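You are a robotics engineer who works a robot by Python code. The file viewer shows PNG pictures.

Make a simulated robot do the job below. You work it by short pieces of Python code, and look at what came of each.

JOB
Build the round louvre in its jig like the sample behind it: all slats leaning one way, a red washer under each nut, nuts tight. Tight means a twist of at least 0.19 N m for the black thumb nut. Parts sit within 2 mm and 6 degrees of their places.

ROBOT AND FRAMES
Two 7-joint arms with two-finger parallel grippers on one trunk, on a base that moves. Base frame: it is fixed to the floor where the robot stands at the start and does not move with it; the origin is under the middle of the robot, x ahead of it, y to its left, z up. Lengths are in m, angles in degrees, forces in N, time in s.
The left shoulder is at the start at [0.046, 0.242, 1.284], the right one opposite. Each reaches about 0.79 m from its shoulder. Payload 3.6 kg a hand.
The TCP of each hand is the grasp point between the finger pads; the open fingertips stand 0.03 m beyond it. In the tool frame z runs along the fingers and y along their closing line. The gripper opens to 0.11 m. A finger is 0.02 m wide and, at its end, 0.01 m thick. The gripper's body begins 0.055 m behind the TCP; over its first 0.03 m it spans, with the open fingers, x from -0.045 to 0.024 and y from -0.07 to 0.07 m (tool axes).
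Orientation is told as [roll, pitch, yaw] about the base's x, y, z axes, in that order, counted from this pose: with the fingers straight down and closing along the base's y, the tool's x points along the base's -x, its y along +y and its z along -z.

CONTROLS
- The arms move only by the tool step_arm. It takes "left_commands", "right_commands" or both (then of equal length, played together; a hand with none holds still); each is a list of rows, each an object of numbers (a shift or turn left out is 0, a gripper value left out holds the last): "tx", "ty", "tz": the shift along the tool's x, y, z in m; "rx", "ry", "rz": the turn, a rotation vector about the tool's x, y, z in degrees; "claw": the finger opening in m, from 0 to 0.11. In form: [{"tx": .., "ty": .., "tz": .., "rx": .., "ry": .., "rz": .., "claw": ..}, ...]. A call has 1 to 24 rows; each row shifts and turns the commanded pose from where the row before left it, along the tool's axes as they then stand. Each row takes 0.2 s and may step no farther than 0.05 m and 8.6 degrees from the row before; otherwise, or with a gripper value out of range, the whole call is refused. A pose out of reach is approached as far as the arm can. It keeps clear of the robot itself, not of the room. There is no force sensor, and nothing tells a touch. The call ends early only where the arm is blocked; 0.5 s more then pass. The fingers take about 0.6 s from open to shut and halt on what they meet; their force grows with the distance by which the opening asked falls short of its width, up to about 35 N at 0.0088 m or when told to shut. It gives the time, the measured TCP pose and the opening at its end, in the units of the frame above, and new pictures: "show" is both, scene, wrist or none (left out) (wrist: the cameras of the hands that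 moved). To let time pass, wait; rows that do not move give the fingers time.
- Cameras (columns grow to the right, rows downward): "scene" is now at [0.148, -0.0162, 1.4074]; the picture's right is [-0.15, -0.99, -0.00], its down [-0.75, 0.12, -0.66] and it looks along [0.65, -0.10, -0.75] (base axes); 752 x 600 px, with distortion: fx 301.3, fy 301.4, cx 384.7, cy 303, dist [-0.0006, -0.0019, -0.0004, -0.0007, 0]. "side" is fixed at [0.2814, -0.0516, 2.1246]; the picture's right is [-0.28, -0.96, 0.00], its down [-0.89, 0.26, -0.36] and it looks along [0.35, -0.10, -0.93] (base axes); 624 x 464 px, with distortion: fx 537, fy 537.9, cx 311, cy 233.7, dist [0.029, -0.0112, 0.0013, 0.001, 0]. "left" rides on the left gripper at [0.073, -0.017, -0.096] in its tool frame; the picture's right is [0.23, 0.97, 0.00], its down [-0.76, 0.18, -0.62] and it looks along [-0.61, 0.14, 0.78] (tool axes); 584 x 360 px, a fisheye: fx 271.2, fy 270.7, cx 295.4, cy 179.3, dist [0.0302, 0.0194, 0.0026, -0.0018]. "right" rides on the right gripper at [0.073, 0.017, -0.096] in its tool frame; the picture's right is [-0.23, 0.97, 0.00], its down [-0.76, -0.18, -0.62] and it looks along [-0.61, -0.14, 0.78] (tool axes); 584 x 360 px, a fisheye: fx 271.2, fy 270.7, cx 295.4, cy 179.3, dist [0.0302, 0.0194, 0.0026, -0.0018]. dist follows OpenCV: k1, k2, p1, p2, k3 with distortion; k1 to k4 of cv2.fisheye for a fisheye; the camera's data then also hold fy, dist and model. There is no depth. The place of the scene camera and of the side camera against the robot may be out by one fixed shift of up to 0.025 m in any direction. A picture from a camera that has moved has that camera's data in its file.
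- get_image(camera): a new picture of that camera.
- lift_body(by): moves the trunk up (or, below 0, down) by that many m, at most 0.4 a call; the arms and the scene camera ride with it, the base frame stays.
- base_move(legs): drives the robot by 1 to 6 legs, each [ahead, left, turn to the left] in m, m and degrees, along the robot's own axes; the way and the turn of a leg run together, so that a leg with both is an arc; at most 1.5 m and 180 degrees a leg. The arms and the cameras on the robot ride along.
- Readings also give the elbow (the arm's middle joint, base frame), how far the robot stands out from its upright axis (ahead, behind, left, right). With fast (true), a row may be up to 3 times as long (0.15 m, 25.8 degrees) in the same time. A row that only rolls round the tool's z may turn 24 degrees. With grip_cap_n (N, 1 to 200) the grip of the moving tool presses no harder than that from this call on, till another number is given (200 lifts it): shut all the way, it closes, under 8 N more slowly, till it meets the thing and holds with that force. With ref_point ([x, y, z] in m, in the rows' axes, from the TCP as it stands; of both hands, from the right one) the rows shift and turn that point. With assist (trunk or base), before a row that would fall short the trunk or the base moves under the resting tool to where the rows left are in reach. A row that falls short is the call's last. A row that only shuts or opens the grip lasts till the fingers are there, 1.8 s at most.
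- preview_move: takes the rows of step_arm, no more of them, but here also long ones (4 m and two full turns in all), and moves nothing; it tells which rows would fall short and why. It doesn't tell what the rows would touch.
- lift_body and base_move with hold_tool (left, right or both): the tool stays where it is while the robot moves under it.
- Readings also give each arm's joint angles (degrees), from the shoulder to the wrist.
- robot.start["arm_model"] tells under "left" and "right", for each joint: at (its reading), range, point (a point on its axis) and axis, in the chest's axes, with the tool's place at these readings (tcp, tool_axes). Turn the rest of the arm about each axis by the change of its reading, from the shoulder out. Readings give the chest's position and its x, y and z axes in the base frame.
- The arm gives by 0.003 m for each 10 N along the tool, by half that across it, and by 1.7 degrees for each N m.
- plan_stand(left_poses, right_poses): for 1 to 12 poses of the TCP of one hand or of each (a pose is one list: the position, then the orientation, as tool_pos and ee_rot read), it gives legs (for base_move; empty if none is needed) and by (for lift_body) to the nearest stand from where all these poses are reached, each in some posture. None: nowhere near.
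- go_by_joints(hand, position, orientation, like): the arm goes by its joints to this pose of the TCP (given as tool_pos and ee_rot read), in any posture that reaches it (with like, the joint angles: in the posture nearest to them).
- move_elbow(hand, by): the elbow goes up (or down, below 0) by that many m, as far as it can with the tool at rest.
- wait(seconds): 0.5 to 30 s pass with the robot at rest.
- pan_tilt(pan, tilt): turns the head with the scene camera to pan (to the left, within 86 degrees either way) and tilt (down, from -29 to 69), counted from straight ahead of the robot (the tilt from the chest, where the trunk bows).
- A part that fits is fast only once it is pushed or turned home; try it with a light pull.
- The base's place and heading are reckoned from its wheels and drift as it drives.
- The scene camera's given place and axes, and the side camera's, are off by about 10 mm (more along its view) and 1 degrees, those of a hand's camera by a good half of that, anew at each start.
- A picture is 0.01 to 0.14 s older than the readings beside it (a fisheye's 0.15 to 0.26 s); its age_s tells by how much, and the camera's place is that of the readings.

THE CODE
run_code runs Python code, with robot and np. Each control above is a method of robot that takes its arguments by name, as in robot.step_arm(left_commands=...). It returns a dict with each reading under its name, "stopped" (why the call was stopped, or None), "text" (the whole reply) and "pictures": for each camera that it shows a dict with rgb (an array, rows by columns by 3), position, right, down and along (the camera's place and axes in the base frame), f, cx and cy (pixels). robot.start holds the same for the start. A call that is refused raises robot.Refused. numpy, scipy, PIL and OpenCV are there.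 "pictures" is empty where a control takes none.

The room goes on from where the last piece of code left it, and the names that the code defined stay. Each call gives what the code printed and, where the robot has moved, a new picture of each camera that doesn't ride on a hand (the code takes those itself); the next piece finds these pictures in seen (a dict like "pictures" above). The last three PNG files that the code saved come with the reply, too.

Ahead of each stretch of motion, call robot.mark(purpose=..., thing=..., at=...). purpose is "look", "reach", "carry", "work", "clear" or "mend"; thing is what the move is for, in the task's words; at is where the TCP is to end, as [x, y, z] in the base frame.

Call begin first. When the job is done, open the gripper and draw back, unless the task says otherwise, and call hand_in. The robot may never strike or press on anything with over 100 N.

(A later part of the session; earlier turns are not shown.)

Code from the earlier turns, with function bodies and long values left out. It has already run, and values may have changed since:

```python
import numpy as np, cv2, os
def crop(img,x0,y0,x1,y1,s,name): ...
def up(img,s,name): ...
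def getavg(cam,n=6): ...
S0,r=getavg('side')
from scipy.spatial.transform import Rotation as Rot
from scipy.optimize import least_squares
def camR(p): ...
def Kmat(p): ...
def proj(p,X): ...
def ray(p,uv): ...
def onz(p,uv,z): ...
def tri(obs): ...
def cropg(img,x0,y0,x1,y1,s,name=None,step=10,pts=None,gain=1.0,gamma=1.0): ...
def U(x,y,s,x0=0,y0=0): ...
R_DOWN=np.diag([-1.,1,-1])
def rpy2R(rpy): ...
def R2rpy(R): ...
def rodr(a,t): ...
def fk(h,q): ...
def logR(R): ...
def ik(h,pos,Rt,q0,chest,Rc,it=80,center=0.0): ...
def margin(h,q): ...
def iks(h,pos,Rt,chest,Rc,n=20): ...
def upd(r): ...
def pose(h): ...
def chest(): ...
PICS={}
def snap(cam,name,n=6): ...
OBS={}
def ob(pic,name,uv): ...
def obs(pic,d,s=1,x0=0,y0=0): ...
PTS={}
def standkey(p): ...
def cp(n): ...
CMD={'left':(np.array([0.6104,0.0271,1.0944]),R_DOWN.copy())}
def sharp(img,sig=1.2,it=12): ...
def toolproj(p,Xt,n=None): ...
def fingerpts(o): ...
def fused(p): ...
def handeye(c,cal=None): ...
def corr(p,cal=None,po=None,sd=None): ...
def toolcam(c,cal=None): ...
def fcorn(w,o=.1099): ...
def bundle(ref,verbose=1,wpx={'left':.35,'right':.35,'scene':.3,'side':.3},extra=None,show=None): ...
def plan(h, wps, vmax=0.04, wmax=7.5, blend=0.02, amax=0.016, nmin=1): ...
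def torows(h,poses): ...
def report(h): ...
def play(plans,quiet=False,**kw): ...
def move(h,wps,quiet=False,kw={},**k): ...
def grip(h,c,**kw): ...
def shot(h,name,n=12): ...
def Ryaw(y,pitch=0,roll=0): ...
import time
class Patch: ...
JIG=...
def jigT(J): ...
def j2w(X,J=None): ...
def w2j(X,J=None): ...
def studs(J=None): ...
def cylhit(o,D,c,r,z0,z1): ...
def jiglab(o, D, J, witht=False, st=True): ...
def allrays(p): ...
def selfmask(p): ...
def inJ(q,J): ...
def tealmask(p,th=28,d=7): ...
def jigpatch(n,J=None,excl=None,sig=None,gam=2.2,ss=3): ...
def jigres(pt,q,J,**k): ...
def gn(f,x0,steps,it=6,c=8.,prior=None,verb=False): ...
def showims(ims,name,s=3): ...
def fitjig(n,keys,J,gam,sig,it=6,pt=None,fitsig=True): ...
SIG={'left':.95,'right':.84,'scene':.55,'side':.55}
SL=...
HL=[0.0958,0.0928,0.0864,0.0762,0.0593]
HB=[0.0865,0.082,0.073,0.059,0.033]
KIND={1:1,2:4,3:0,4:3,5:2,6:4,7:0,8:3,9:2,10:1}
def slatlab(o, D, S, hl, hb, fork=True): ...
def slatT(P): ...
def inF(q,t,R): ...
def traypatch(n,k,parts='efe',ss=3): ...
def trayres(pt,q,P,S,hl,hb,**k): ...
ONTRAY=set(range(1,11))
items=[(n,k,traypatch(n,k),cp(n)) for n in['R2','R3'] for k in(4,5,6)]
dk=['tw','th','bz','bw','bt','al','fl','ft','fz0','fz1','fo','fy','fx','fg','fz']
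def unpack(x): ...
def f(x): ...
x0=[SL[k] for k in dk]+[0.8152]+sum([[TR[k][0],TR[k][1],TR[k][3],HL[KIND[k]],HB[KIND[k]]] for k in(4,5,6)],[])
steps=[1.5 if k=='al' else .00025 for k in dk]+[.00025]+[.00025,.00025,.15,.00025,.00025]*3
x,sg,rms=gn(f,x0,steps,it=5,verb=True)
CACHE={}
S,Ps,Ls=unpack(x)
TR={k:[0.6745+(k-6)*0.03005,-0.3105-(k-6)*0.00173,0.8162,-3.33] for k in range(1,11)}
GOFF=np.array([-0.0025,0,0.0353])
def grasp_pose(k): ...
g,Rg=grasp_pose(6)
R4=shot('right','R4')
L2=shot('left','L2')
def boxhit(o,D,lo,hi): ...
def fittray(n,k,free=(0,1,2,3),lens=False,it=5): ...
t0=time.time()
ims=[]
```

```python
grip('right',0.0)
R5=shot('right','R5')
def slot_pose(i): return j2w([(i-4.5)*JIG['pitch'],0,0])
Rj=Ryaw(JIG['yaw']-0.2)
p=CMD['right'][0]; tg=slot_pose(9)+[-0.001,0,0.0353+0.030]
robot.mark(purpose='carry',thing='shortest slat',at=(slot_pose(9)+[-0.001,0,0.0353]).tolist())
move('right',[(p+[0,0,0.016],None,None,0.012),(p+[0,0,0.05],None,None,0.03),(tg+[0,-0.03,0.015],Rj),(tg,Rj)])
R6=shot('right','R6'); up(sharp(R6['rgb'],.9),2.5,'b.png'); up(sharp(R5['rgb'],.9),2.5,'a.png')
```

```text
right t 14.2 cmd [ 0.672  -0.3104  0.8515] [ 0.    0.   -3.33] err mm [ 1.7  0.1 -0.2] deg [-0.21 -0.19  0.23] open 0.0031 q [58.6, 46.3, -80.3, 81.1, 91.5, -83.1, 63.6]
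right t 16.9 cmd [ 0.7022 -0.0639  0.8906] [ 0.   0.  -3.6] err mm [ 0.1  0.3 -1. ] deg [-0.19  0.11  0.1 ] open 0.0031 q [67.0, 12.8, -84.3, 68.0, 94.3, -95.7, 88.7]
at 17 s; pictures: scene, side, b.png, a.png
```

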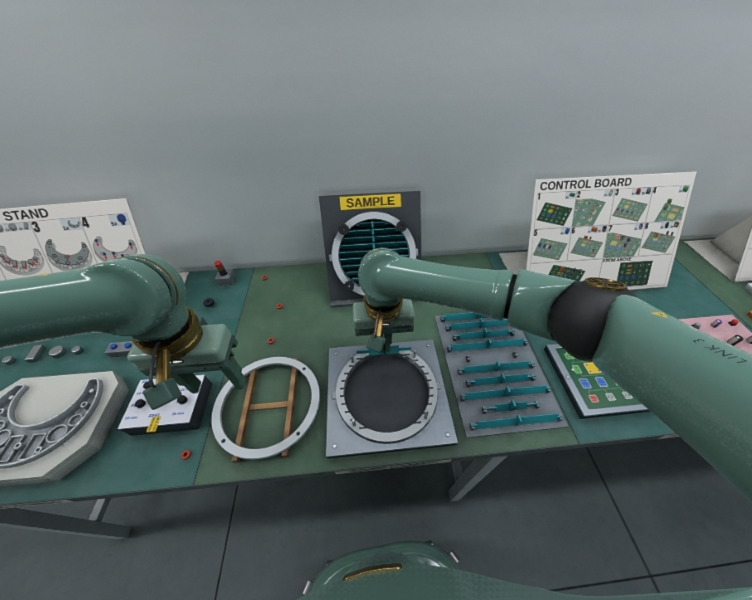

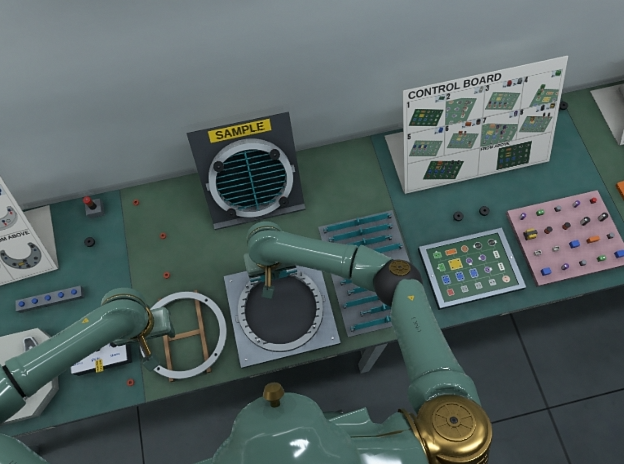

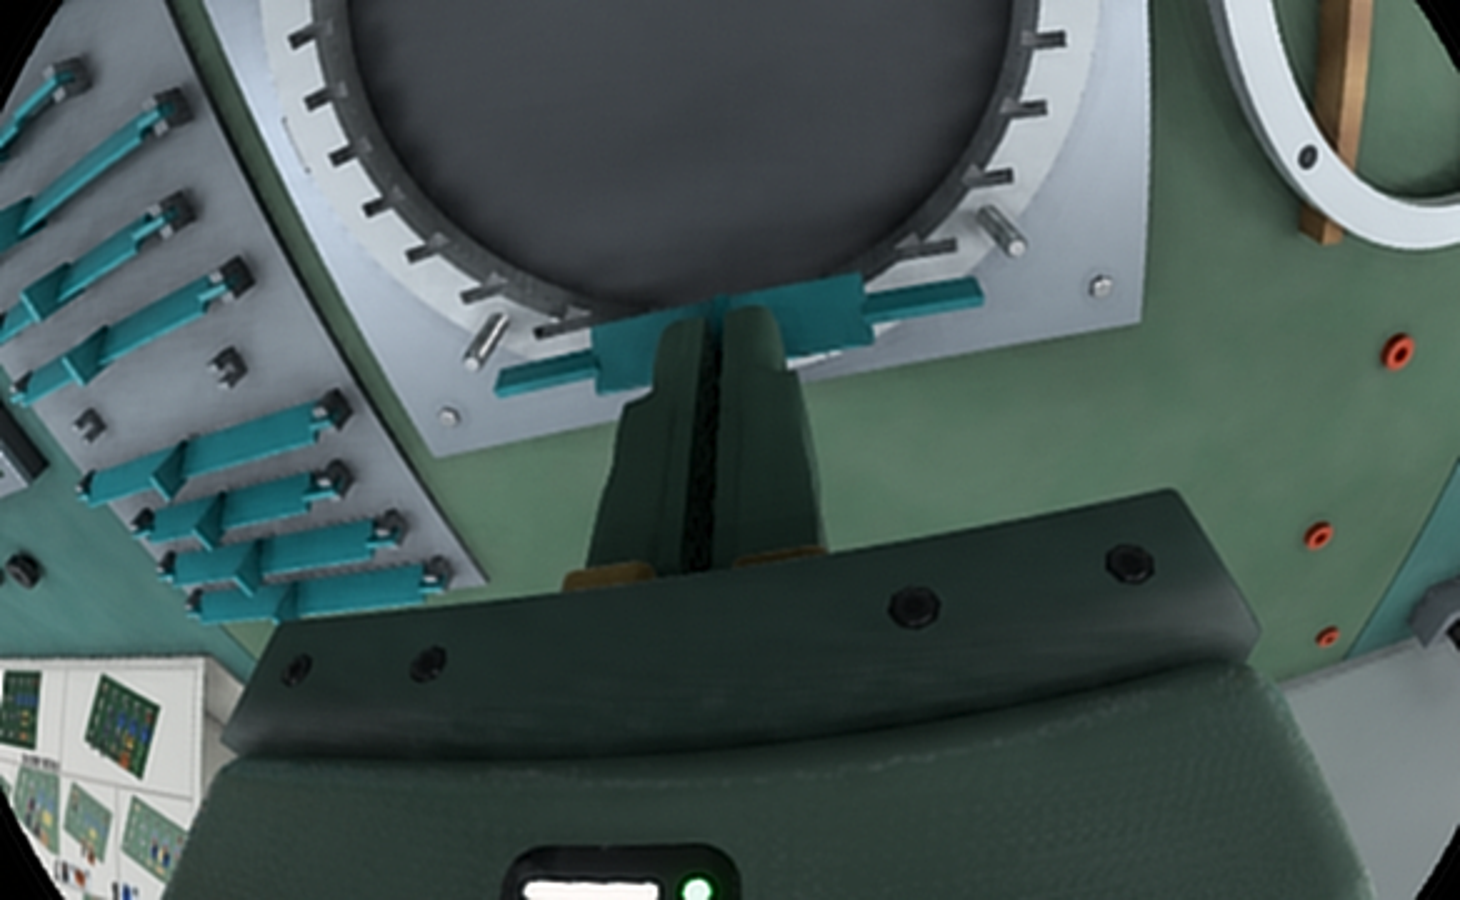

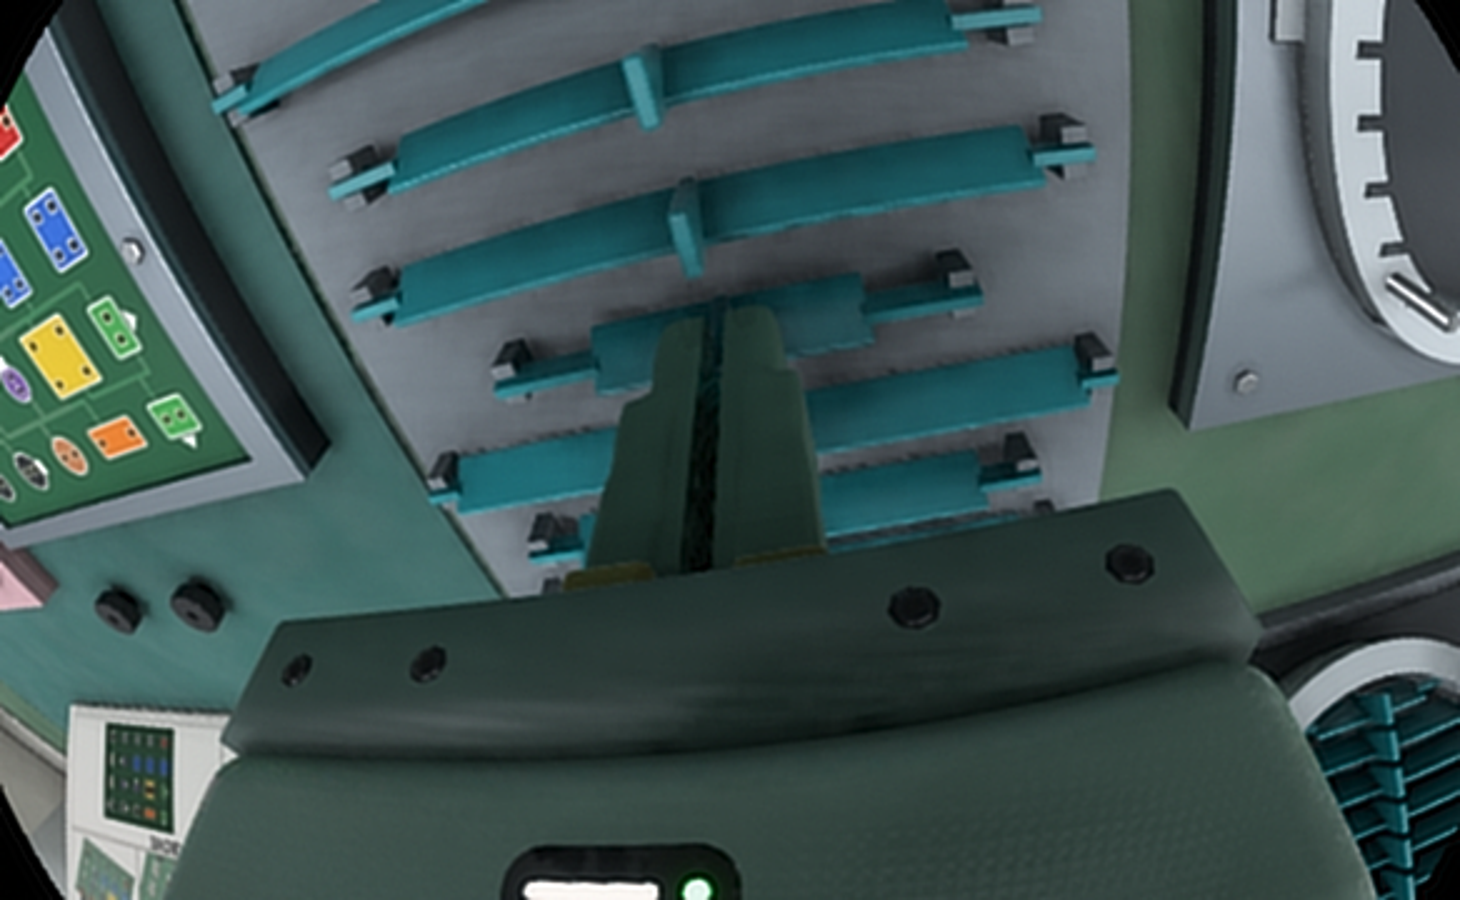

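```python
def jigpose(n,keys=('cx','cy','z','yaw'),J=None,excl=None,it=5):
    J=J or JIG; pt=jigpatch(n,J,excl=excl,sig=SIG[PICS[n]['cam']]); Jx,x,sg,rms,pt=fitjig(n,list(keys),J,2.2,None,it=it,pt=pt,fitsig=False); return Jx,x,sg,rms,jigres(pt,cp(n),Jx,img=True)
for n in ['R2','R3','R4','L1','L2']:
    Jx,x,sg,rms,im=jigpose(n); print(n,x,np.round(sg*1000,2),round(rms,1))
ex=tealmask(R6)
Jx,x,sg,rms,im=jigpose('R6',excl=ex); print('R6',x,np.round(sg*1000,2),round(rms,1))
Jx,x,sg,rms,im2=jigpose('R6',keys=['cx','cy','z','yaw','Ri','sw','y0','y1','y2','y3','y4'],J=Jx,excl=ex); print('R6',x*1000,np.round(sg*1000,2),round(rms,1))
showims([im,im2],'a.png',1.4)
cropg(sharp(R6['rgb'],.85),170,95,300,190,10,'b.png',gamma=.8)
cropg(sharp(R6['rgb'],.85),310,50,440,150,10,'c.png',gamma=.8)
```

```text
R2 [ 0.6275 -0.0597  0.8257 -3.3889] [ 0.02  0.02  0.03 11.65] 5.8
R3 [ 0.6279 -0.0602  0.8246 -3.1183] [ 0.03  0.04  0.05 19.62] 5.8
R4 [ 0.6293 -0.0584  0.8237 -3.8272] [  0.38   0.52   0.43 176.89] 36.2
L1 [ 0.6289 -0.0575  0.8254 -3.4253] [ 0.03  0.03  0.06 16.53] 5.1
L2 [ 0.6279 -0.0605  0.8225 -3.3497] [  0.18   0.24   0.25 112.6 ] 27.9
R6 [ 0.629  -0.0583  0.8237 -3.2625] [ 0.03  0.04  0.07 20.03] 15.4
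R6 [  629.7092   -57.7808   821.7821 -3195.9942    89.0925     4.1815    96.2625    93.5018    87.0858    76.7222    59.8155] [0.02 0.02 0.06 8.77 0.03 0.03 0.08 0.08 0.07 0.09 0.13] 7.5
at 17 s; pictures: a.png, b.png, c.png
```

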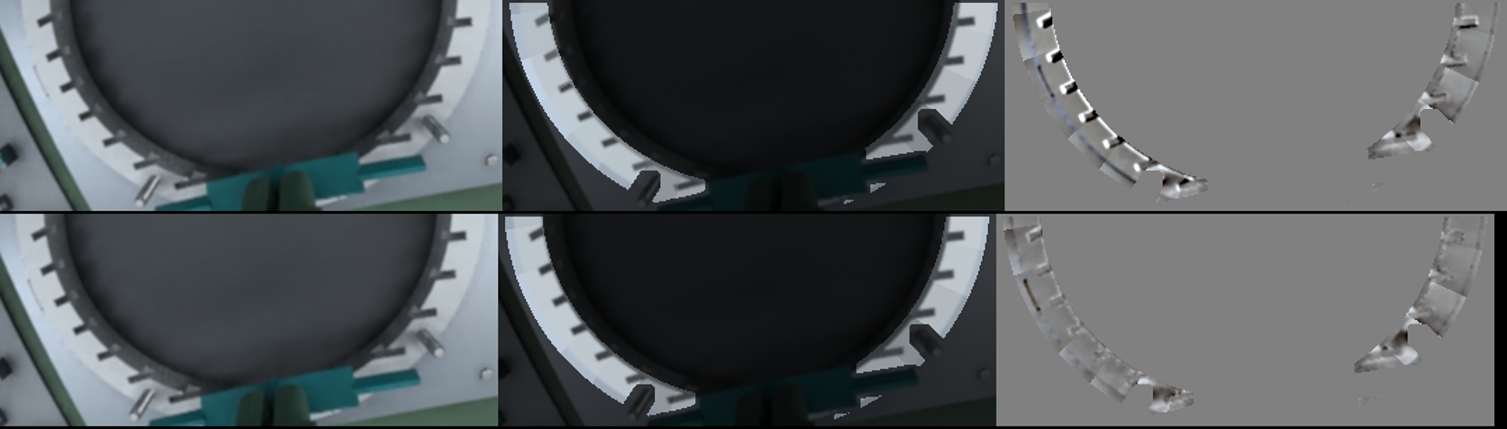

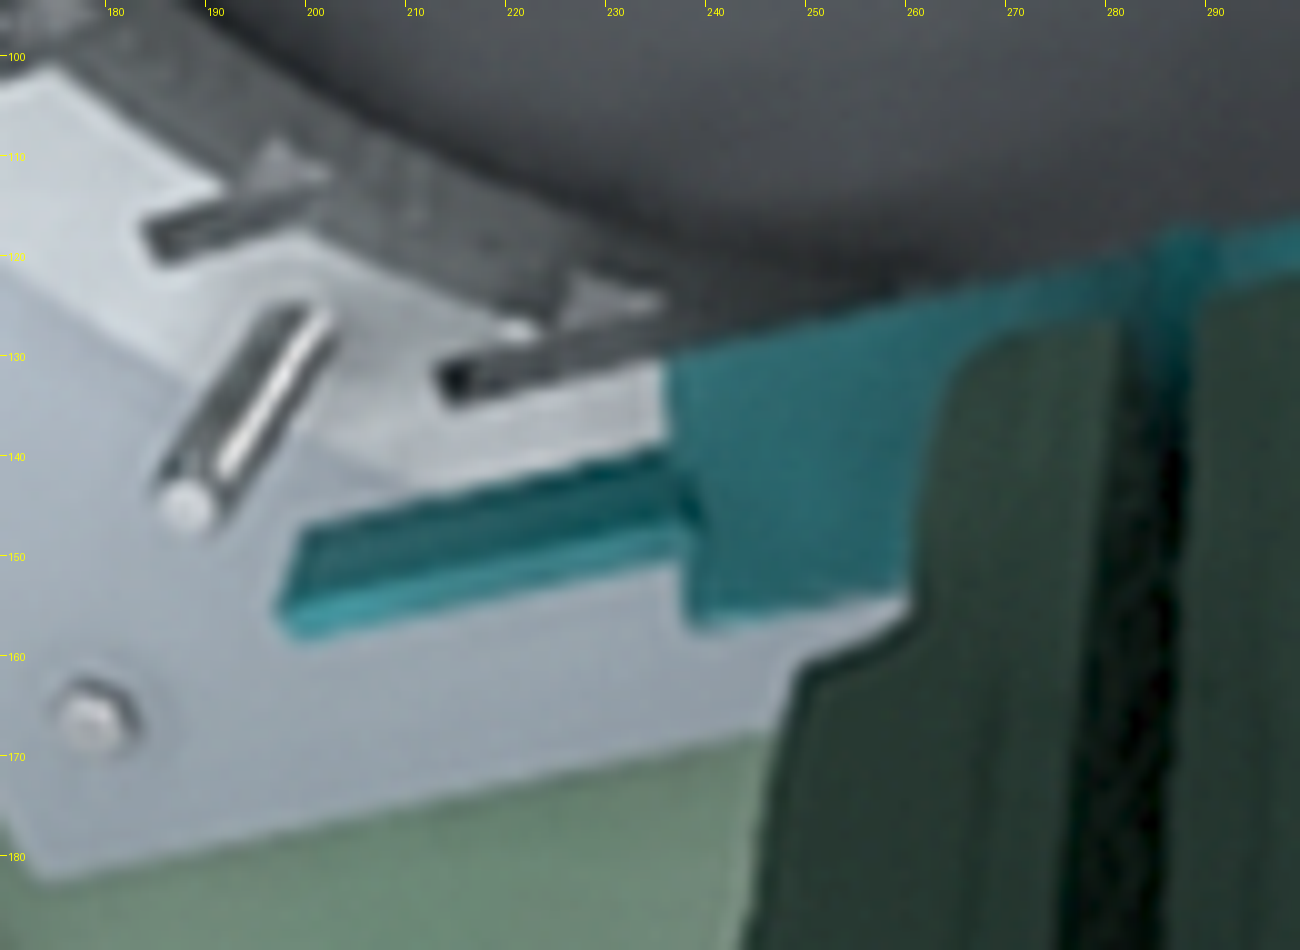

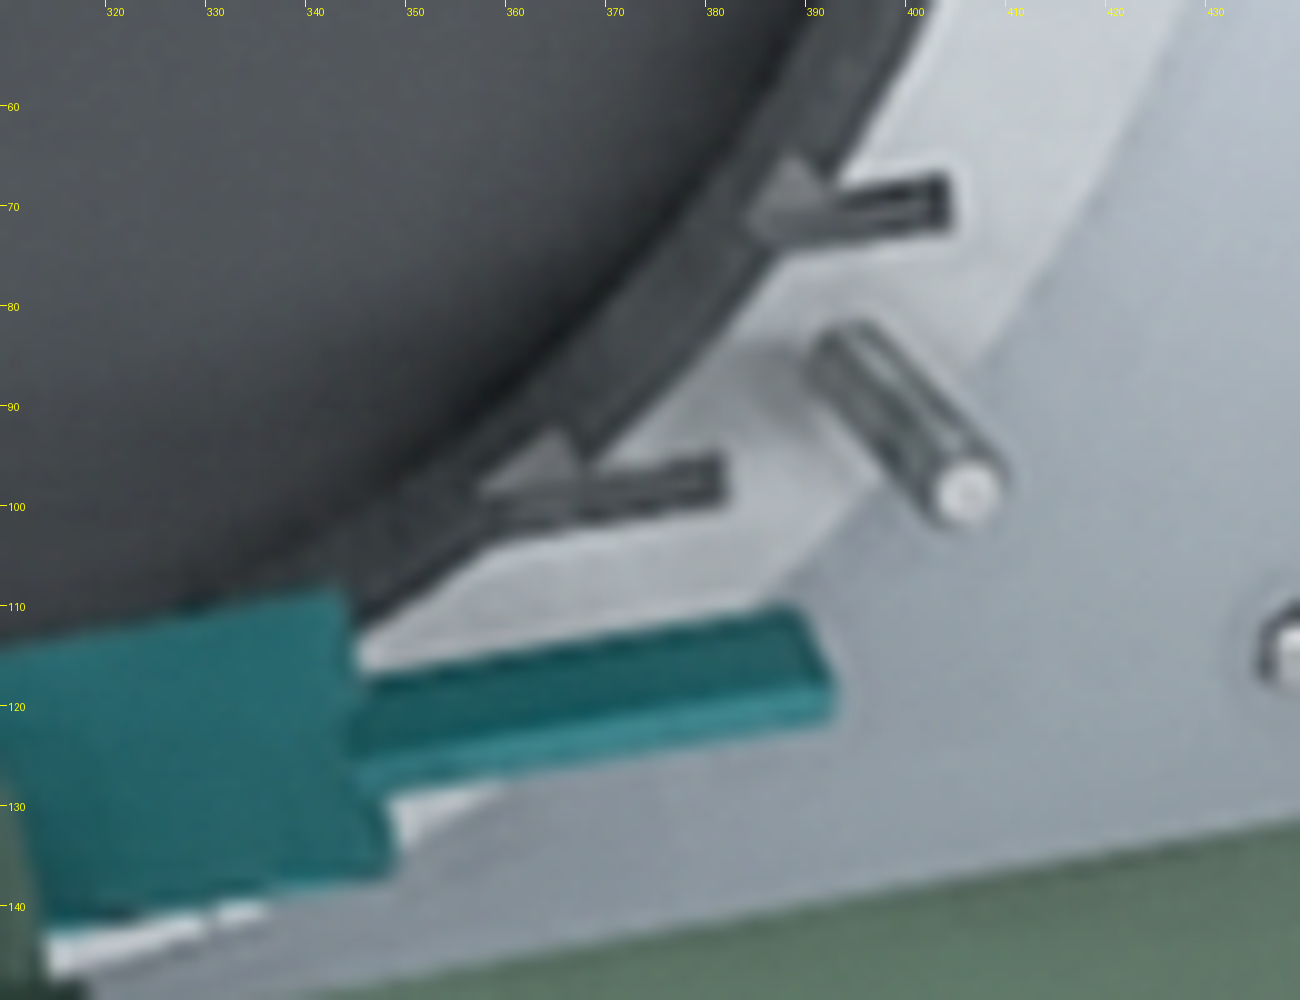

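```python
def dcam(q,x,c):
    # move the camera by a twist about the point c
    Rd=Rot.from_rotvec(x[3:6]).as_matrix(); r=dict(q); r['position']=Rd@(np.array(q['position'])-c)+c+x[:3]; r['right'],r['down'],r['along']=(Rd@camR(q)).T; return r
def blurred(q,s):
    r=dict(q); r['rgb']=(cv2.GaussianBlur((q['rgb']/255.)**2.2,(0,0),s)**(1/2.2)*255); return r
def jigpatch_q(q,J,excl=None,ss=3,d=7,sig=None):
    H,W=q['rgb'].shape[:2]; o,R=inJ(q,J); D=allrays(q)@R.T; D[:,2]=np.minimum(D[:,2],-1e-3); lab=jiglab(o,D,J).reshape(H,W)
    t=-o[2]/D[:,2]; ang=np.arctan2(o[1]+t*D[:,1],o[0]+t*D[:,0]).reshape(H,W)
    m=cv2.dilate((lab<=1).astype(np.uint8),np.ones((d,d),np.uint8))>0; m&=~(cv2.dilate((lab>=6).astype(np.uint8),np.ones((11,11),np.uint8))>0); m&=~selfmask(q)
    if excl is not None: m&=~excl
    return Patch(q,m,((ang+np.pi)/np.radians(12 if ss>1 else 30)).astype(int),8,sig or SIG[q['cam']],2.2,ss),m
def camonjig(q,J=None,excl=None,dof=6,coarse=True,rp=0.01):
    J=J or JIG; c=jigT(J)[0]
    def ex(x): return np.r_[x[:3],0,0,x[3]] if dof==4 else x
    st=np.array([.0002]*3+([.0015] if dof==4 else [.002,.002,.0015]))
    if coarse:
        pt,m=jigpatch_q(blurred(q,1.5),J,excl,1,11,1.75)
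        x,_,_=gn(lambda x:jigres(pt,dcam(q,np.r_[x,0,0,0],c),J),np.zeros(3),[.0006]*3,it=8,c=40); q=dcam(q,np.r_[x,0,0,0],c)
    pt,m=jigpatch_q(q,J,excl)
    x,sg,rms=gn(lambda x:jigres(pt,dcam(q,ex(x),c),J),np.zeros(len(st)),st,it=10,c=12,prior=[.01]*3+([rp] if dof==4 else [rp]*3))
    return dcam(q,ex(x),c),rms,m,pt
def slotpts(J):
    d={}
    for i in range(10):
        for s,nm in((1,'p'),(-1,'m')): d['s%d%s'%(i,nm)]=[(i-4.5)*J['pitch'],s*(J['y%d'%int(abs(i-4.5))]-.003),0]
    return d
C2=snap('scene','C2'); C2['stand']=1
t0=time.time(); JQ={}
for n in ['R1','R2','R3','R4','R6','L0','L1','L2','C1','S0']:
    ex_=tealmask(PICS[n]) if n=='R6' else None
    if n=='S0': ex_=np.zeros(S0['rgb'].shape[:2],bool); ex_[349:]=True
    q,rms,m,pt=camonjig(cp(n),excl=ex_); JQ[n]=q; cnt=0
    for k,v in slotpts(JIG).items():
        u=proj(q,j2w(v))[0]; i,j=int(round(u[1])),int(round(u[0]))
        if 0<=i<m.shape[0] and 0<=j<m.shape[1] and m[i,j]: ob(n,k,u); cnt+=1
    print(n,round(rms,1),cnt,np.round((q['position']-cp(n)['position'])*1000,1),np.round(np.degrees(logR(camR(q)@camR(cp(n)).T)),2),round(time.time()-t0))
```

```text
R1 3.6 6 [ 4.  -2.   1.9] [0.06 0.32 0.32] 1
R2 5.7 17 [-0.2  1.   0.6] [-0.18 -0.   -0.05] 3
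R3 4.8 4 [-0.3  0.3  2.7] [-0.14  0.36 -0.15] 4
R4 4.7 4 [-1.4 -0.5  1.5] [ 0.67  0.31 -0.25] 6
R6 7.3 11 [-1.7 -1.   3.4] [-0.18  0.09 -0.23] 7
Traceback (most recent call last):
  File "code28", line 33, in <module>
    q,rms,m,pt=camonjig(cp(n),excl=ex_); JQ[n]=q; cnt=0
               ~~~~~~~~^^^^^^^^^^^^^^^^
  File "code28", line 18, in camonjig
    pt,m=jigpatch_q(blurred(q,1.5),J,excl,1,11,1.75)
         ~~~~~~~~~~^^^^^^^^^^^^^^^^^^^^^^^^^^^^^^^^^
  File "code28", line 10, in jigpatch_q
    m=cv2.dilate((lab<=1).astype(np.uint8),np.ones((d,d),np.uint8))>0; m&=~(cv2.dilate((lab>=6).astype(np.uint8),np.ones((11,11),np.uint8))>0); m&=~selfmask(q)
                                                                                                                                                    ~~~~~~~~^^^
  File "code21", line 63, in selfmask
    o,R=handeye(p['cam']); D=allrays(p)@R.T; w=p['open']/2; m=np.zeros(len(D),bool)
                                               ~^^^^^^^^
KeyError: 'open'
at 17 s; pictures: none, as the robot has not moved
```

```python
PICS['L0']['open']=.1098; PICS['R0']['open']=.1099
for n in ['L0','L1','L2','C1','S0']:
    ex_=None
    if n=='S0': ex_=np.zeros(S0['rgb'].shape[:2],bool); ex_[349:]=True
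    q,rms,m,pt=camonjig(cp(n),excl=ex_); JQ[n]=q; cnt=0
    for k,v in slotpts(JIG).items():
        u=proj(q,j2w(v))[0]; i,j=int(round(u[1])),int(round(u[0]))
        if 0<=i<m.shape[0] and 0<=j<m.shape[1] and m[i,j]: ob(n,k,u); cnt+=1
    print(n,round(rms,1),cnt,np.round((q['position']-cp(n)['position'])*1000,1),np.round(np.degrees(logR(camR(q)@camR(cp(n)).T)),2))
obs('R6',dict(b_fr=(449,416),b_fl=(1101,287),w1=(1400,353),w2=(1321,536),w3=(1329,638),h_fr=(1307,157),nR1=(19,574),pc_fr=(437,457),pc_fl=(1142,321)),2.5)
obs('R4',dict(b_fr=(1248,383),pc_fr=(1191,431),cb_l=(128,252),nR1=(189,613),nR2=(109,617),cb_fl=(305,482)),2.5)
obs('L2',dict(h_nr=(513,36),h_nl=(871,105),h_fr=(493,343),h_fl=(782,395),w0=(1034,123),w2=(657,496),b_fl=(375,375),b_fr=(80,327),pc_fl=(404,403)),2.5)
for k in [k for k in OBS if k[1][0] in 'elu' or (k[1][0]=='f' and k[1][-1] in 'nfb')]: OBS.pop(k)
for n,ks in [('R2',(2,3,4,5,6,7)),('R3',(4,5,6,7)),('R4',(4,5,6,7)),('R6',(4,5,7)),('L1',(4,5,6,7))]:
    for k in ks:
        if n=='R6': ONTRAY.discard(6)
        else: ONTRAY.add(6)
        TR0=list(TR[k])
        if n=='R6': TR[k]=list(np.array(TR0)+[0.0015,0.001,-0.003,0])
        P,a,b,sg,rms,im=fittray(n,k,free=(0,1,2,3,4),it=8); TR[k]=TR0; t,R=slatT(P); q=cp(n); sm=selfmask(q)
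        print(n,k,np.round((P[:3]-TR0[:3])*1000,1),P[3:5].round(2),round(rms,1))
        for nm,v in [('T%dm'%k,[0,-a+.002,0]),('T%dp'%k,[0,a-.002,0]),('f%d'%k,[0,0,SL['fz1']])]:
            u=proj(q,t+R@v)[0]; i,j=int(round(u[1])),int(round(u[0]))
            if 0<=i<360 and 0<=j<584 and not sm[i,j]: ob(n,nm,u)
ONTRAY.discard(6)
t0=time.time(); bundle(1,1,show=('f','T','s','b_','pc','t_')); print(time.time()-t0)
```

```text
L0 5.0 6 [-0.  -4.2  1. ] [0.21 0.19 0.26]
L1 5.2 17 [-1.3 -4.9  0.7] [0.42 0.02 0.13]
L2 5.2 13 [ 0.5 -5.6  2.2] [ 0.28 -0.09  0.07]
C1 7.1 12 [ 2.  -1.1 -0.4] [-0.01  0.14  0.04]
S0 9.7 12 [ 5.   0.5 -0.3] [-0.06  0.23 -0.01]
R2 2 [ 0.1  0.  -0.2] [-3.39 -0.1 ] 9.3
R2 3 [-0.1  0.2  0.7] [-3.27  0.34] 9.8
R2 4 [-0.2  0.1  0.3] [-3.26  0.36] 12.7
R2 5 [-0.5  0.1  0.3] [-3.35  0.17] 13.9
R2 6 [-0.3  0.  -0.2] [-3.19  0.51] 11.8
R2 7 [-0.4  0.1  0.2] [-3.08  0.39] 11.1
R3 4 [-0.1 -0.1  0.2] [-3.28  0.2 ] 12.5
R3 5 [-0.3  0.1  0.8] [-3.2   0.46] 13.3
R3 6 [-0.2  0.   0.4] [-3.38 -0.18] 12.4
R3 7 [-0.5  0.1  0.5] [-3.17  0.2 ] 11.3
R4 4 [ 0.3 -0.5 -0.2] [-3.3   0.11] 12.9
R4 5 [ 0.2 -0.5 -0. ] [-3.18  0.37] 14.1
R4 6 [ 0.  -0.5  0.5] [-2.97  0.72] 13.4
R4 7 [-0.2 -0.4 -0.2] [-3.21  0.19] 11.9
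R6 4 [ 1.4  1.4 -4.2] [-3.47  2.23] 15.8
R6 5 [ 1.4  0.8 -2.3] [-3.12  0.08] 18.3
R6 7 [ 0.9  2.1 -1.5] [-3.2  -0.01] 13.7
L1 4 [ 0.2 -0.6 -1.9] [-3.65  0.42] 8.7
L1 5 [ 0.4 -0.2 -0.8] [-3.28 -0.07] 9.3
L1 6 [-0.7  0.8  1.3] [-3.36  0.47] 10.0
L1 7 [-0.4  1.   1.4] [-3.06 -0.31] 9.1
left [ 0.1 -1.   0.7] [-0.19 -0.85 -0.08] +- [0.3 0.3 0.3] [0.1  0.08 0.06]
right [-1.4  4.1 -3.1] [ 0.32 -0.41 -0.08] +- [0.3 0.2 0.3] [0.11 0.06 0.05]
scene [-3.1 -7.3 -3.1] [ 0.03 -0.07  0.04] +- [1.2 1.8 0.8] [0.15 0.1  0.08]
side [-16.7 -12.3  -5.2] [0.29 0.17 0.65] +- [4.4 5.8 1.5] [0.25 0.19 0.09]
fw [np.float64(0.009502517324663833)] [ 0.2  0.1 -0.1  0.1 -0.1 -0.1 -0.2  0. ] [-0.4 -0.2  0.  -0.1  0.2  0.3  0.2 -0.2]
C0 rms 0.2 [-0.1 -0.2  0. ] [-0.01  0.01 -0.01] []
C1 rms 0.24 [0.1 0.2 0. ] [ 0.01 -0.01  0.01] []
L0 rms 0.4 [0.  0.3 0.5] [-0.02 -0.04 -0.02] [('nR1', array([-1.2,  0.1])), ('nR2', array([-1.1,  0.2]))]
L1 rms 0.25 [-1.5  0.  -0.5] [-0.03  0.1   0.02] [('pc_fr', array([ 1.1, -0.3]))]
L2 rms 6.99 [ 1.  -0.2  0. ] [ 0.04 -0.06 -0.01] [('w2', array([-10.6,  45.1]))]
R0 rms 0.26 [ 0.1 -0.2 -0.1] [-0.   -0.02 -0.  ] []
R1 rms 0.18 [-0.2  0.1  0.4] [ 0.03 -0.    0.02] []
R2 rms 0.18 [ 1.2  0.  -0.6] [-0.07 -0.01  0.03] []
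R3 rms 0.24 [ 0.2 -0.3 -0.5] [-0.    0.03  0.03] []
R4 rms 0.24 [-0.3  0.1 -0.1] [ 0.06 -0.03  0.03] []
R6 rms 0.19 [-0.6  0.   0.9] [-0.02  0.04 -0.09] []
S0 rms 0.23 [0. 0. 0.] [-0. -0. -0.] [('nR2', array([0.3, 1.3]))]
{0: array([-0.0005,  0.0012, -0.0014])}
b_nl [0.5344 0.0566 0.81  ] [1.4 0.6 2.9]
b_nr [ 0.5209 -0.16    0.8117] [0.5 0.5 0.8]
b_fr [ 0.7241 -0.1716  0.8125] [0.4 0.3 0.6]
pc_nl [0.518  0.0722 0.8106] [1.4 0.7 3.4]
pc_nr [ 0.5047 -0.1754  0.8095] [0.8 0.8 2. ]
t_nl [ 0.5143 -0.1976  0.8006] [0.5 0.5 0.8]
t_nr [ 0.5019 -0.4058  0.8005] [0.5 0.5 0.8]
t_fl [ 0.8154 -0.2145  0.8028] [1.4 0.8 1.9]
pc_fr [ 0.7394 -0.188   0.8102] [0.5 0.4 0.6]
b_fl [0.7363 0.044  0.8115] [0.6 0.4 0.7]
pc_fl [0.7527 0.0591 0.8113] [0.6 0.4 0.8]
f1 [ 0.5245 -0.3023  0.8292] [0.5 0.6 2. ]
f2 [ 0.5544 -0.304   0.8301] [0.6 0.7 2.2]
f3 [ 0.5851 -0.3063  0.8277] [0.8 0.7 2.5]
f4 [ 0.6148 -0.3079  0.8276] [0.4 0.3 0.7]
f5 [ 0.6448 -0.3094  0.8291] [0.4 0.4 0.7]
f6 [ 0.6745 -0.311   0.83  ] [0.6 0.4 1. ]
f7 [ 0.7047 -0.3128  0.8293] [0.5 0.4 0.6]
f8 [ 0.7343 -0.3147  0.8287] [1.2 0.5 1.5]
f9 [ 0.7636 -0.3162  0.8309] [1.3 0.5 1.4]
f10 [ 0.794  -0.3176  0.8291] [1.8 1.2 3. ]
s2m [ 0.5817 -0.1403  0.8212] [0.4 0.4 0.7]
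s3m [ 0.5983 -0.1478  0.8212] [0.4 0.4 0.6]
s4m [ 0.6151 -0.1518  0.8212] [0.4 0.4 0.6]
s5m [ 0.6321 -0.1529  0.821 ] [0.4 0.3 0.5]
s6m [ 0.6492 -0.1508  0.821 ] [0.4 0.3 0.5]
s7m [ 0.6665 -0.1453  0.821 ] [0.4 0.3 0.5]
s0p [0.5562 0.0042 0.821 ] [0.5 0.5 0.9]
s2p [0.5917 0.0296 0.821 ] [0.4 0.4 0.7]
s3p [0.609 0.035 0.821] [0.4 0.4 0.7]
s4p [0.6261 0.037  0.821 ] [0.5 0.4 0.7]
s5p [0.643  0.036  0.8209] [0.5 0.4 0.7]
s6p [0.6598 0.0319 0.8208] [0.4 0.4 0.6]
s7p [0.6764 0.0245 0.8209] [0.4 0.4 0.7]
s8p [0.6926 0.013  0.8211] [0.6 0.5 1.1]
s9p [ 0.7086 -0.005   0.821 ] [0.6 0.4 1. ]
s8m [ 0.684  -0.1359  0.8209] [0.4 0.3 0.5]
s9m [ 0.702  -0.1198  0.8211] [0.6 0.7 1.2]
s1p [0.5742 0.0202 0.8211] [0.5 0.5 1. ]
T4m [ 0.6102 -0.3829  0.8147] [0.4 0.8 1.2]
T4p [ 0.6189 -0.2325  0.8152] [0.4 0.3 0.6]
T5m [ 0.6398 -0.3947  0.8151] [0.5 0.7 0.9]
T5p [ 0.6496 -0.2236  0.8151] [0.4 0.3 0.5]
T6m [ 0.6715 -0.3695  0.815 ] [0.7 0.8 1.4]
T6p [ 0.6777 -0.2529  0.816 ] [0.6 0.4 0.9]
T7m [ 0.6991 -0.4073  0.8157] [0.6 0.7 0.9]
T7p [ 0.7104 -0.2177  0.8146] [0.4 0.3 0.6]
9.705557584762573
at 17 s; pictures: none, as the robot has not moved
```

```python
OBS[('L2','w1')]=OBS.pop(('L2','w2')); bundle(1,0)
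sp=slotpts(JIG); ks=[k for k in sp if k in PTS]
def fsim(x): return (np.array([sp[k] for k in ks])@Rot.from_euler('z',x[3],degrees=True).as_matrix().T*x[4]+x[:3]-np.array([PTS[k] for k in ks])).ravel()*1000
s=least_squares(fsim,[.63,-.06,.82,-3.3,1]); print(s.x,np.abs(s.fun).max())
for k in ['Ri','Ro','hr','pitch','y0','y1','y2','y3','y4','Rs']: JIG[k]*=s.x[4]
JIG.update(cx=s.x[0],cy=s.x[1],z=s.x[2],yaw=s.x[3],sw=.0041); print(JIG)
for k in (4,5,6,7): print(k,np.linalg.norm(PTS['T%dp'%k]-PTS['T%dm'%k])/2+.002,(PTS['T%dp'%k]+PTS['T%dm'%k])/2)
TR={k:[0.6747+(k-6)*0.03,-0.3110-(k-6)*0.00175,0.8151,-3.33] for k in range(1,11)}
HL[:]=[0.0971,0.0941,0.0877,0.0773,0.0604]
def heldlab(q,D,Pt,S,hl,hb,J):
    # q: camera placed on the jig; Pt: slat pose in the tool frame (camera-fixed)
    tc=toolcam('right'); t,R=slatT(Pt); t=R_DOWN@t; R=R_DOWN@R
    o,Rc_=inF(tc,t,R); lab,_=slatlab(o,D@Rc_.T.astype(np.float32),S,hl,hb,False); return lab
def heldfit(n,kind,q=None,P0=None,free=(0,1,2,3),dims=(),it=8,zsd=0.002):
    # slat pose in the level tool frame (x ahead, y left, z up)
    q=q or cp(n); H,W=q['rgb'].shape[:2]; hl,hb=HL[kind],HB[kind]; P0=np.array(P0,float); free=list(free)
    A=allrays(q).astype(np.float32); bm=np.zeros((H,W),bool); bm[80:200,120:470]=True; idx=np.nonzero(bm.ravel())[0]
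    lab=np.zeros(H*W,int); lab[idx]=heldlab(q,A[idx],P0,SL,hl,hb,JIG); lab=lab.reshape(H,W)
    tc=toolcam('right'); Dl=A@(R_DOWN@camR(tc)).T; ol=R_DOWN@tc['position']; yy=(ol[1]+(P0[2]-.003-ol[2])/np.minimum(Dl[:,2],-1e-3)*Dl[:,1]).reshape(H,W)
    m=(cv2.dilate((lab>0).astype(np.uint8),np.ones((9,9),np.uint8))>0)&~selfmask(q)&(np.abs(yy)>min(hb-.008,hl-.02))
    pt=Patch(q,m,np.digitize(yy,[-hl+.012,0,hl-.012]),18,SIG['right'],2.2,3); o,R=inJ(q,JIG); Dj=pt.D@R.T; Dj[:,2]=np.minimum(Dj[:,2],-1e-3); bg=10+jiglab(o,Dj,JIG)
    def un(x):
        P=P0.copy(); P[free]=x[:len(free)]; S=dict(SL,hl=hl,hb=hb); S.update(zip(dims,x[len(free):])); return P,S
    def f(x,**k):
        P,S=un(x); l=heldlab(q,pt.D,P,S,S['hl'],S['hb'],JIG); return pt.res(np.where(l>0,l,bg),**k)
    st=np.r_[np.array([.0002,.0002,.0002,.12,.2,1])[free],[1 if d=='al' else .0002 for d in dims]]
    pr=np.r_[np.array([.005,.002,zsd,1,1,5])[free],[10 if d=='al' else .005 for d in dims]]
    x,sg,rms=gn(f,np.r_[P0[free],[dict(SL,hl=hl,hb=hb)[d] for d in dims]],st,it=it,c=12,prior=pr); P,S=un(x)
    return P,S,sg,rms,f(x,img=True)
T5=cp('R4')['T']; print('tool at grasp',T5[0],R2rpy(T5[1]),'slat in level tool',R_DOWN@T5[1].T@(np.array(TR[6][:3])-T5[0]))
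q6,rms,m,pt=camonjig(cp('R6'),excl=tealmask(R6),rp=.002); print(rms,q6['position']-cp('R6')['position'],np.degrees(logR(camR(q6)@camR(cp('R6')).T)))
P,S,sg,rms,im=heldfit('R6',4,q6,[0.001,0,-0.0365,0,0,0],free=(0,1,3),dims=('tw','th','hl','hb','bz','bw','al'),it=12); print(P,sg,rms,{k:round(float(S[k]),5) for k in('tw','th','hl','hb','bz','bw','al')})
showims([im],'a.png',2.4)
```

```text
[ 0.629  -0.0579  0.8211 -3.3461  1.0112] 0.23972092507118514
{'cx': np.float64(0.6290049247111247), 'cy': np.float64(-0.05793245076302311), 'z': np.float64(0.8210657841899704), 'yaw': np.float64(-3.346097012715206), 'Ri': np.float64(0.0899979857483788), 'Ro': np.float64(0.10617739891662668), 'hr': np.float64(0.0131457731992014), 'pitch': np.float64(0.01698838382666027), 'sw': 0.0041, 'y0': np.float64(0.09758208567099501), 'y1': np.float64(0.09454844570194852), 'y2': np.float64(0.08807668043464938), 'y3': np.float64(0.0776611832075898), 'y4': np.float64(0.06057167804862799), 'Rs': np.float64(0.09808769233250275), 'sa': 45.0, 'sh': 0.022, 'sr': 0.0025}
4 0.07730972716155086 [ 0.6146 -0.3077  0.815 ]
5 0.08768651074032602 [ 0.6447 -0.3091  0.8152]
6 0.0603664529518878 [ 0.6746 -0.3111  0.8156]
7 0.09694055456407633 [ 0.7047 -0.3124  0.8153]
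tool at grasp [ 0.6734 -0.3105  0.8513] [-0.0175 -0.1977 -3.0947] slat in level tool [ 0.0012 -0.0004 -0.0362]
7.243050923958299 [0.0002 0.0003 0.0001] [-0.0389  0.0446 -0.0778]
[ 0.002  -0.0003 -0.0365 -0.5461  0.      0.    ] [0.     0.     0.0207 0.0001 0.0001 0.0001 0.0001 0.0002 0.0002 1.2317] 4.736597905408419 {'tw': 0.00281, 'th': 0.01052, 'hl': 0.06012, 'hb': 0.03346, 'bz': -0.00533, 'bw': 0.01766, 'al': 45.91349}
at 17 s; pictures: a.png
```

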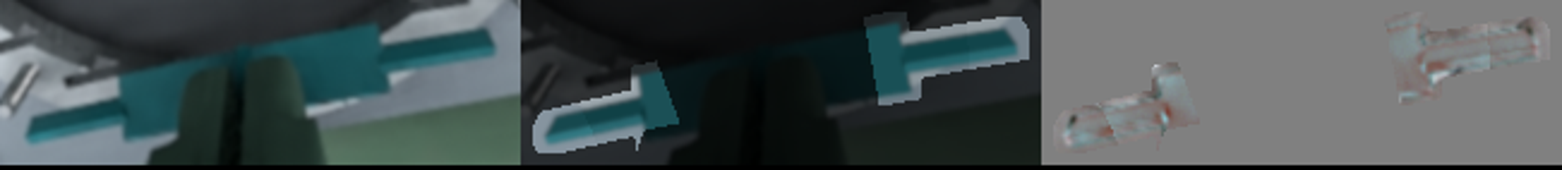

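```python
def jiglab2(o,D,J):
    lab=jiglab(o,D,J,st=False); idx=np.nonzero((lab>=1)&(lab<=3))[0]; d=D[idx].astype(float); t=-o[2]/d[:,2]+1e-6; l=np.zeros(len(idx),int); YE=np.array([J['y%d'%i] for i in range(5)])
    a=d[:,0]**2+d[:,1]**2; b=o[0]*d[:,0]+o[1]*d[:,1]; tc=(-b+np.sqrt(np.maximum(b*b-a*(o[0]**2+o[1]**2-J['Ri']**2),0)))/a; tf=(-J['hr']-o[2])/d[:,2]; ts=(-J['sd']-o[2])/d[:,2]
    for i in range(3):
        X=o+d*t[:,None]; inc=(np.hypot(X[:,0],X[:,1])<J['Ri'])&(X[:,2]>-J['hr']); k=np.clip(np.floor(np.abs(X[:,0])/J['pitch']),0,4).astype(int); xk=np.sign(X[:,0])*(k+.5)*J['pitch']
        ins=(np.abs(X[:,0]-xk)<J['sw']/2)&(np.abs(X[:,1])<YE[k])&(X[:,2]>-J['sd'])
        t1=np.where(inc,np.minimum(tc,tf),0); l1=np.where(tc<tf,2,3)
        tx=(xk+np.sign(d[:,0])*J['sw']/2-o[0])/d[:,0]; ty=(np.sign(d[:,1])*YE[k]-o[1])/d[:,1]; tt=np.stack([tx,ty,ts]); t2=np.where(ins,tt.min(0),0); l2=np.array([1,6,7])[tt.argmin(0)]
        go=inc|ins; l=np.where(go,np.where(t1>t2,l1,l2),l); t=np.where(go,np.maximum(t1,t2)+1e-6,t)
    lab[idx]=l; return lab
JIG['sd']=0.007
pt,m=jigpatch_q(q6,JIG,tealmask(R6),d=19); o,R=inJ(q6,JIG); D=pt.D@R.T
keys=['sd','hr','sw','Ri','y0','y1','y2','y3','y4']
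def f(x,**k):
    J=dict(JIG); J.update(zip(keys,x)); return pt.res(jiglab2(o,D,J),**k)
for sd in [.004,.005,.006,.007,.008,.009,.01]: print(sd,np.sqrt(np.mean(f([sd]+[JIG[k] for k in keys[1:]])**2)).round(3))
x,sg,rms=gn(f,[JIG[k] for k in keys],[.0004,.0004]+[.0002]*7,it=10); print(dict(zip(keys,(x*1000).round(2))),sg*1000,rms)
showims([f(x,img=True)[:,i*pt.m.shape[1]:(i+1)*pt.m.shape[1]] for i in range(3)],'a.png',3.5)
obs('R6',dict(st_fr=(187,506)),10,170,95); obs('R6',dict(st_fl=(969,492)),10,310,50); obs('R3',dict(st_fr=(788,850)),8,440,0)
obs('R2',dict(st_nr=(541,101),st_nl=(1304,103),st_fl=(1141,905),st_fr=(493,1019)),7,385,0); obs('L2',dict(st_nl=(233,44)),2.5)
for k in ['st_fr','st_fl','st_nl']: print(k,w2j(tri([(cp(a),OBS[(a,b)]) for a,b in OBS if b==k])[0]))
print(studs())
```

```text
0.004 9.539
0.005 9.525
0.006 9.469
0.007 9.355
0.008 9.19
0.009 9.016
0.01 8.945
{'sd': np.float64(10.08), 'hr': np.float64(11.0), 'sw': np.float64(4.23), 'Ri': np.float64(90.04), 'y0': np.float64(97.49), 'y1': np.float64(94.47), 'y2': np.float64(88.02), 'y3': np.float64(77.51), 'y4': np.float64(60.24)} [0.1642 0.2213 0.0242 0.0132 0.066  0.049  0.0546 0.0663 0.0946] 8.831305913141515
st_fr [ 0.0692 -0.0696  0.0236]
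st_fl [0.0689 0.0694 0.0237]
st_nl [-0.0692  0.0695  0.024 ]
[[ 0.0694  0.0694  0.    ]
 [ 0.0694 -0.0694  0.    ]
 [-0.0694 -0.0694  0.    ]
 [-0.0694  0.0694  0.    ]]
at 17 s; pictures: a.png
```

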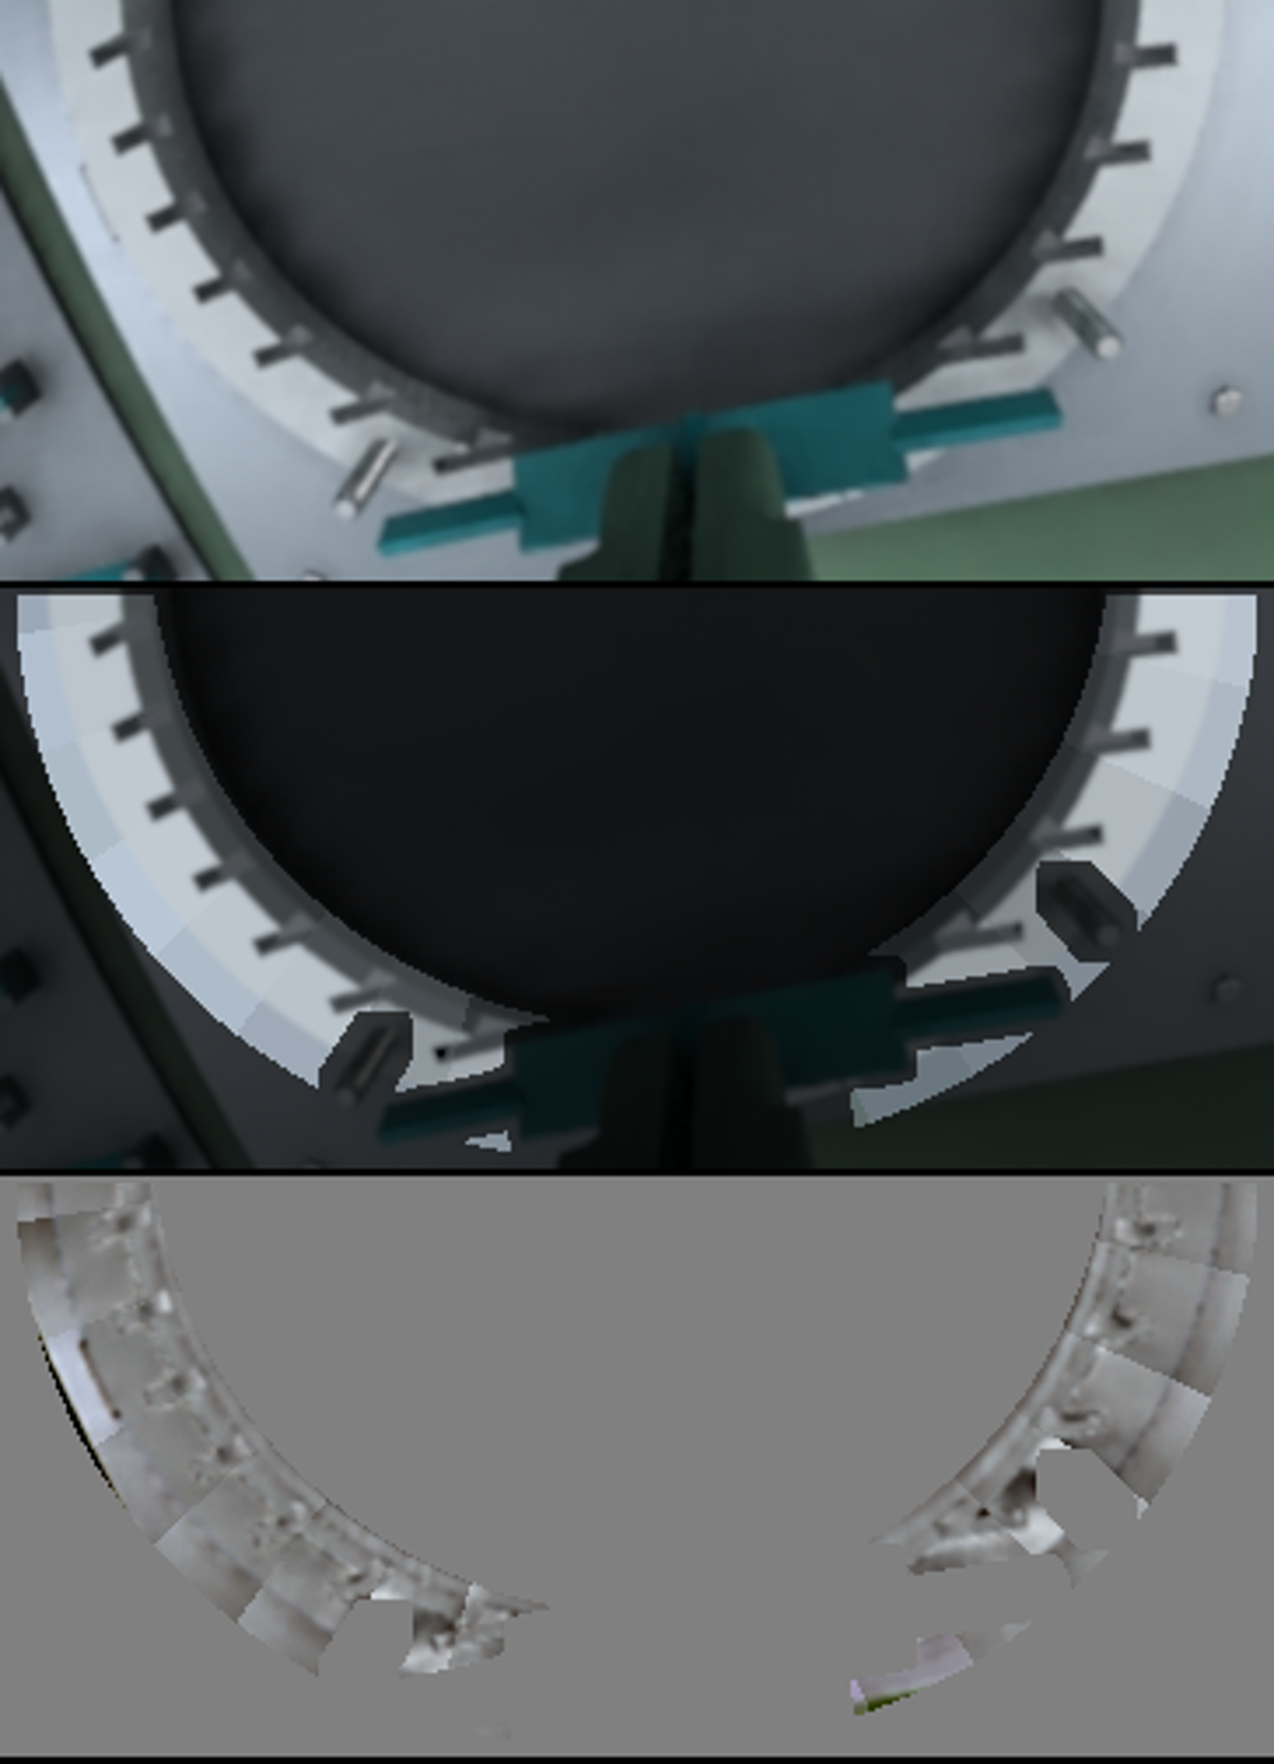

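```python
JIG.update(sh=0.0238,sw=0.0042,hr=0.014,sd=0.0102)
SL.update(tw=.0028,th=.0102,bz=-.0051,bw=.0177,al=45.); HB[4]=.0335; HL[4]=.0602
def slat_in_world(q,P):
    t,R=slatT(P); t=R_DOWN@t; R=R_DOWN@R; tc,Rm=handeye('right'); Rt=camR(q)@Rm.T; pt=np.array(q['position'])-Rt@tc
    return pt+Rt@t,Rt@R,pt,Rt
def correction(q,P,i,dz):
    s,Rs,pt,Rt=slat_in_world(q,P); e=w2j(s)-[(i-4.5)*JIG['pitch'],0,0]; ang=Rot.from_matrix(jigT(JIG)[1].T@Rs).as_euler('xyz',degrees=True)
    print('slat-slot mm',np.round(e*1000,2),'deg',ang.round(2))
    d=slot_pose(i)+[0,0,dz]-s; dR=Rot.from_euler('z',-ang[2],degrees=True).as_matrix()
    return CMD['right'][0]+d,dR@CMD['right'][1],e,ang
P,S,sg,rms,im=heldfit('R6',4,q6,[0.0018,-.0003,-0.0362,-.4,0,0],free=(0,1,2,3,4)); print(P,sg,rms)
P,S,sg,rms,im=heldfit('R6',4,q6,[0.0018,-.0003,-0.0362,-.4,0,0],free=(0,1,2,3)); print(P,sg,rms)
tg,Rt,e,ang=correction(q6,P,9,0.0125); print(tg,R2rpy(Rt))
```

```text
[ 0.0018 -0.0005 -0.0363 -0.1027  0.9161  0.    ] [0.     0.0001 0.0001 0.0711 0.1366] 4.871451436340514
[ 0.0019 -0.0003 -0.0366 -0.5575  0.      0.    ] [0.     0.     0.0001 0.021 ] 4.915472453053088
slat-slot mm [-0.8 -1.8 33.1] deg [-0.24  0.13 -0.94]
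[ 0.7031 -0.0621  0.87  ] [ 0.      0.     -2.6646]
at 17 s; pictures: none, as the robot has not moved
```

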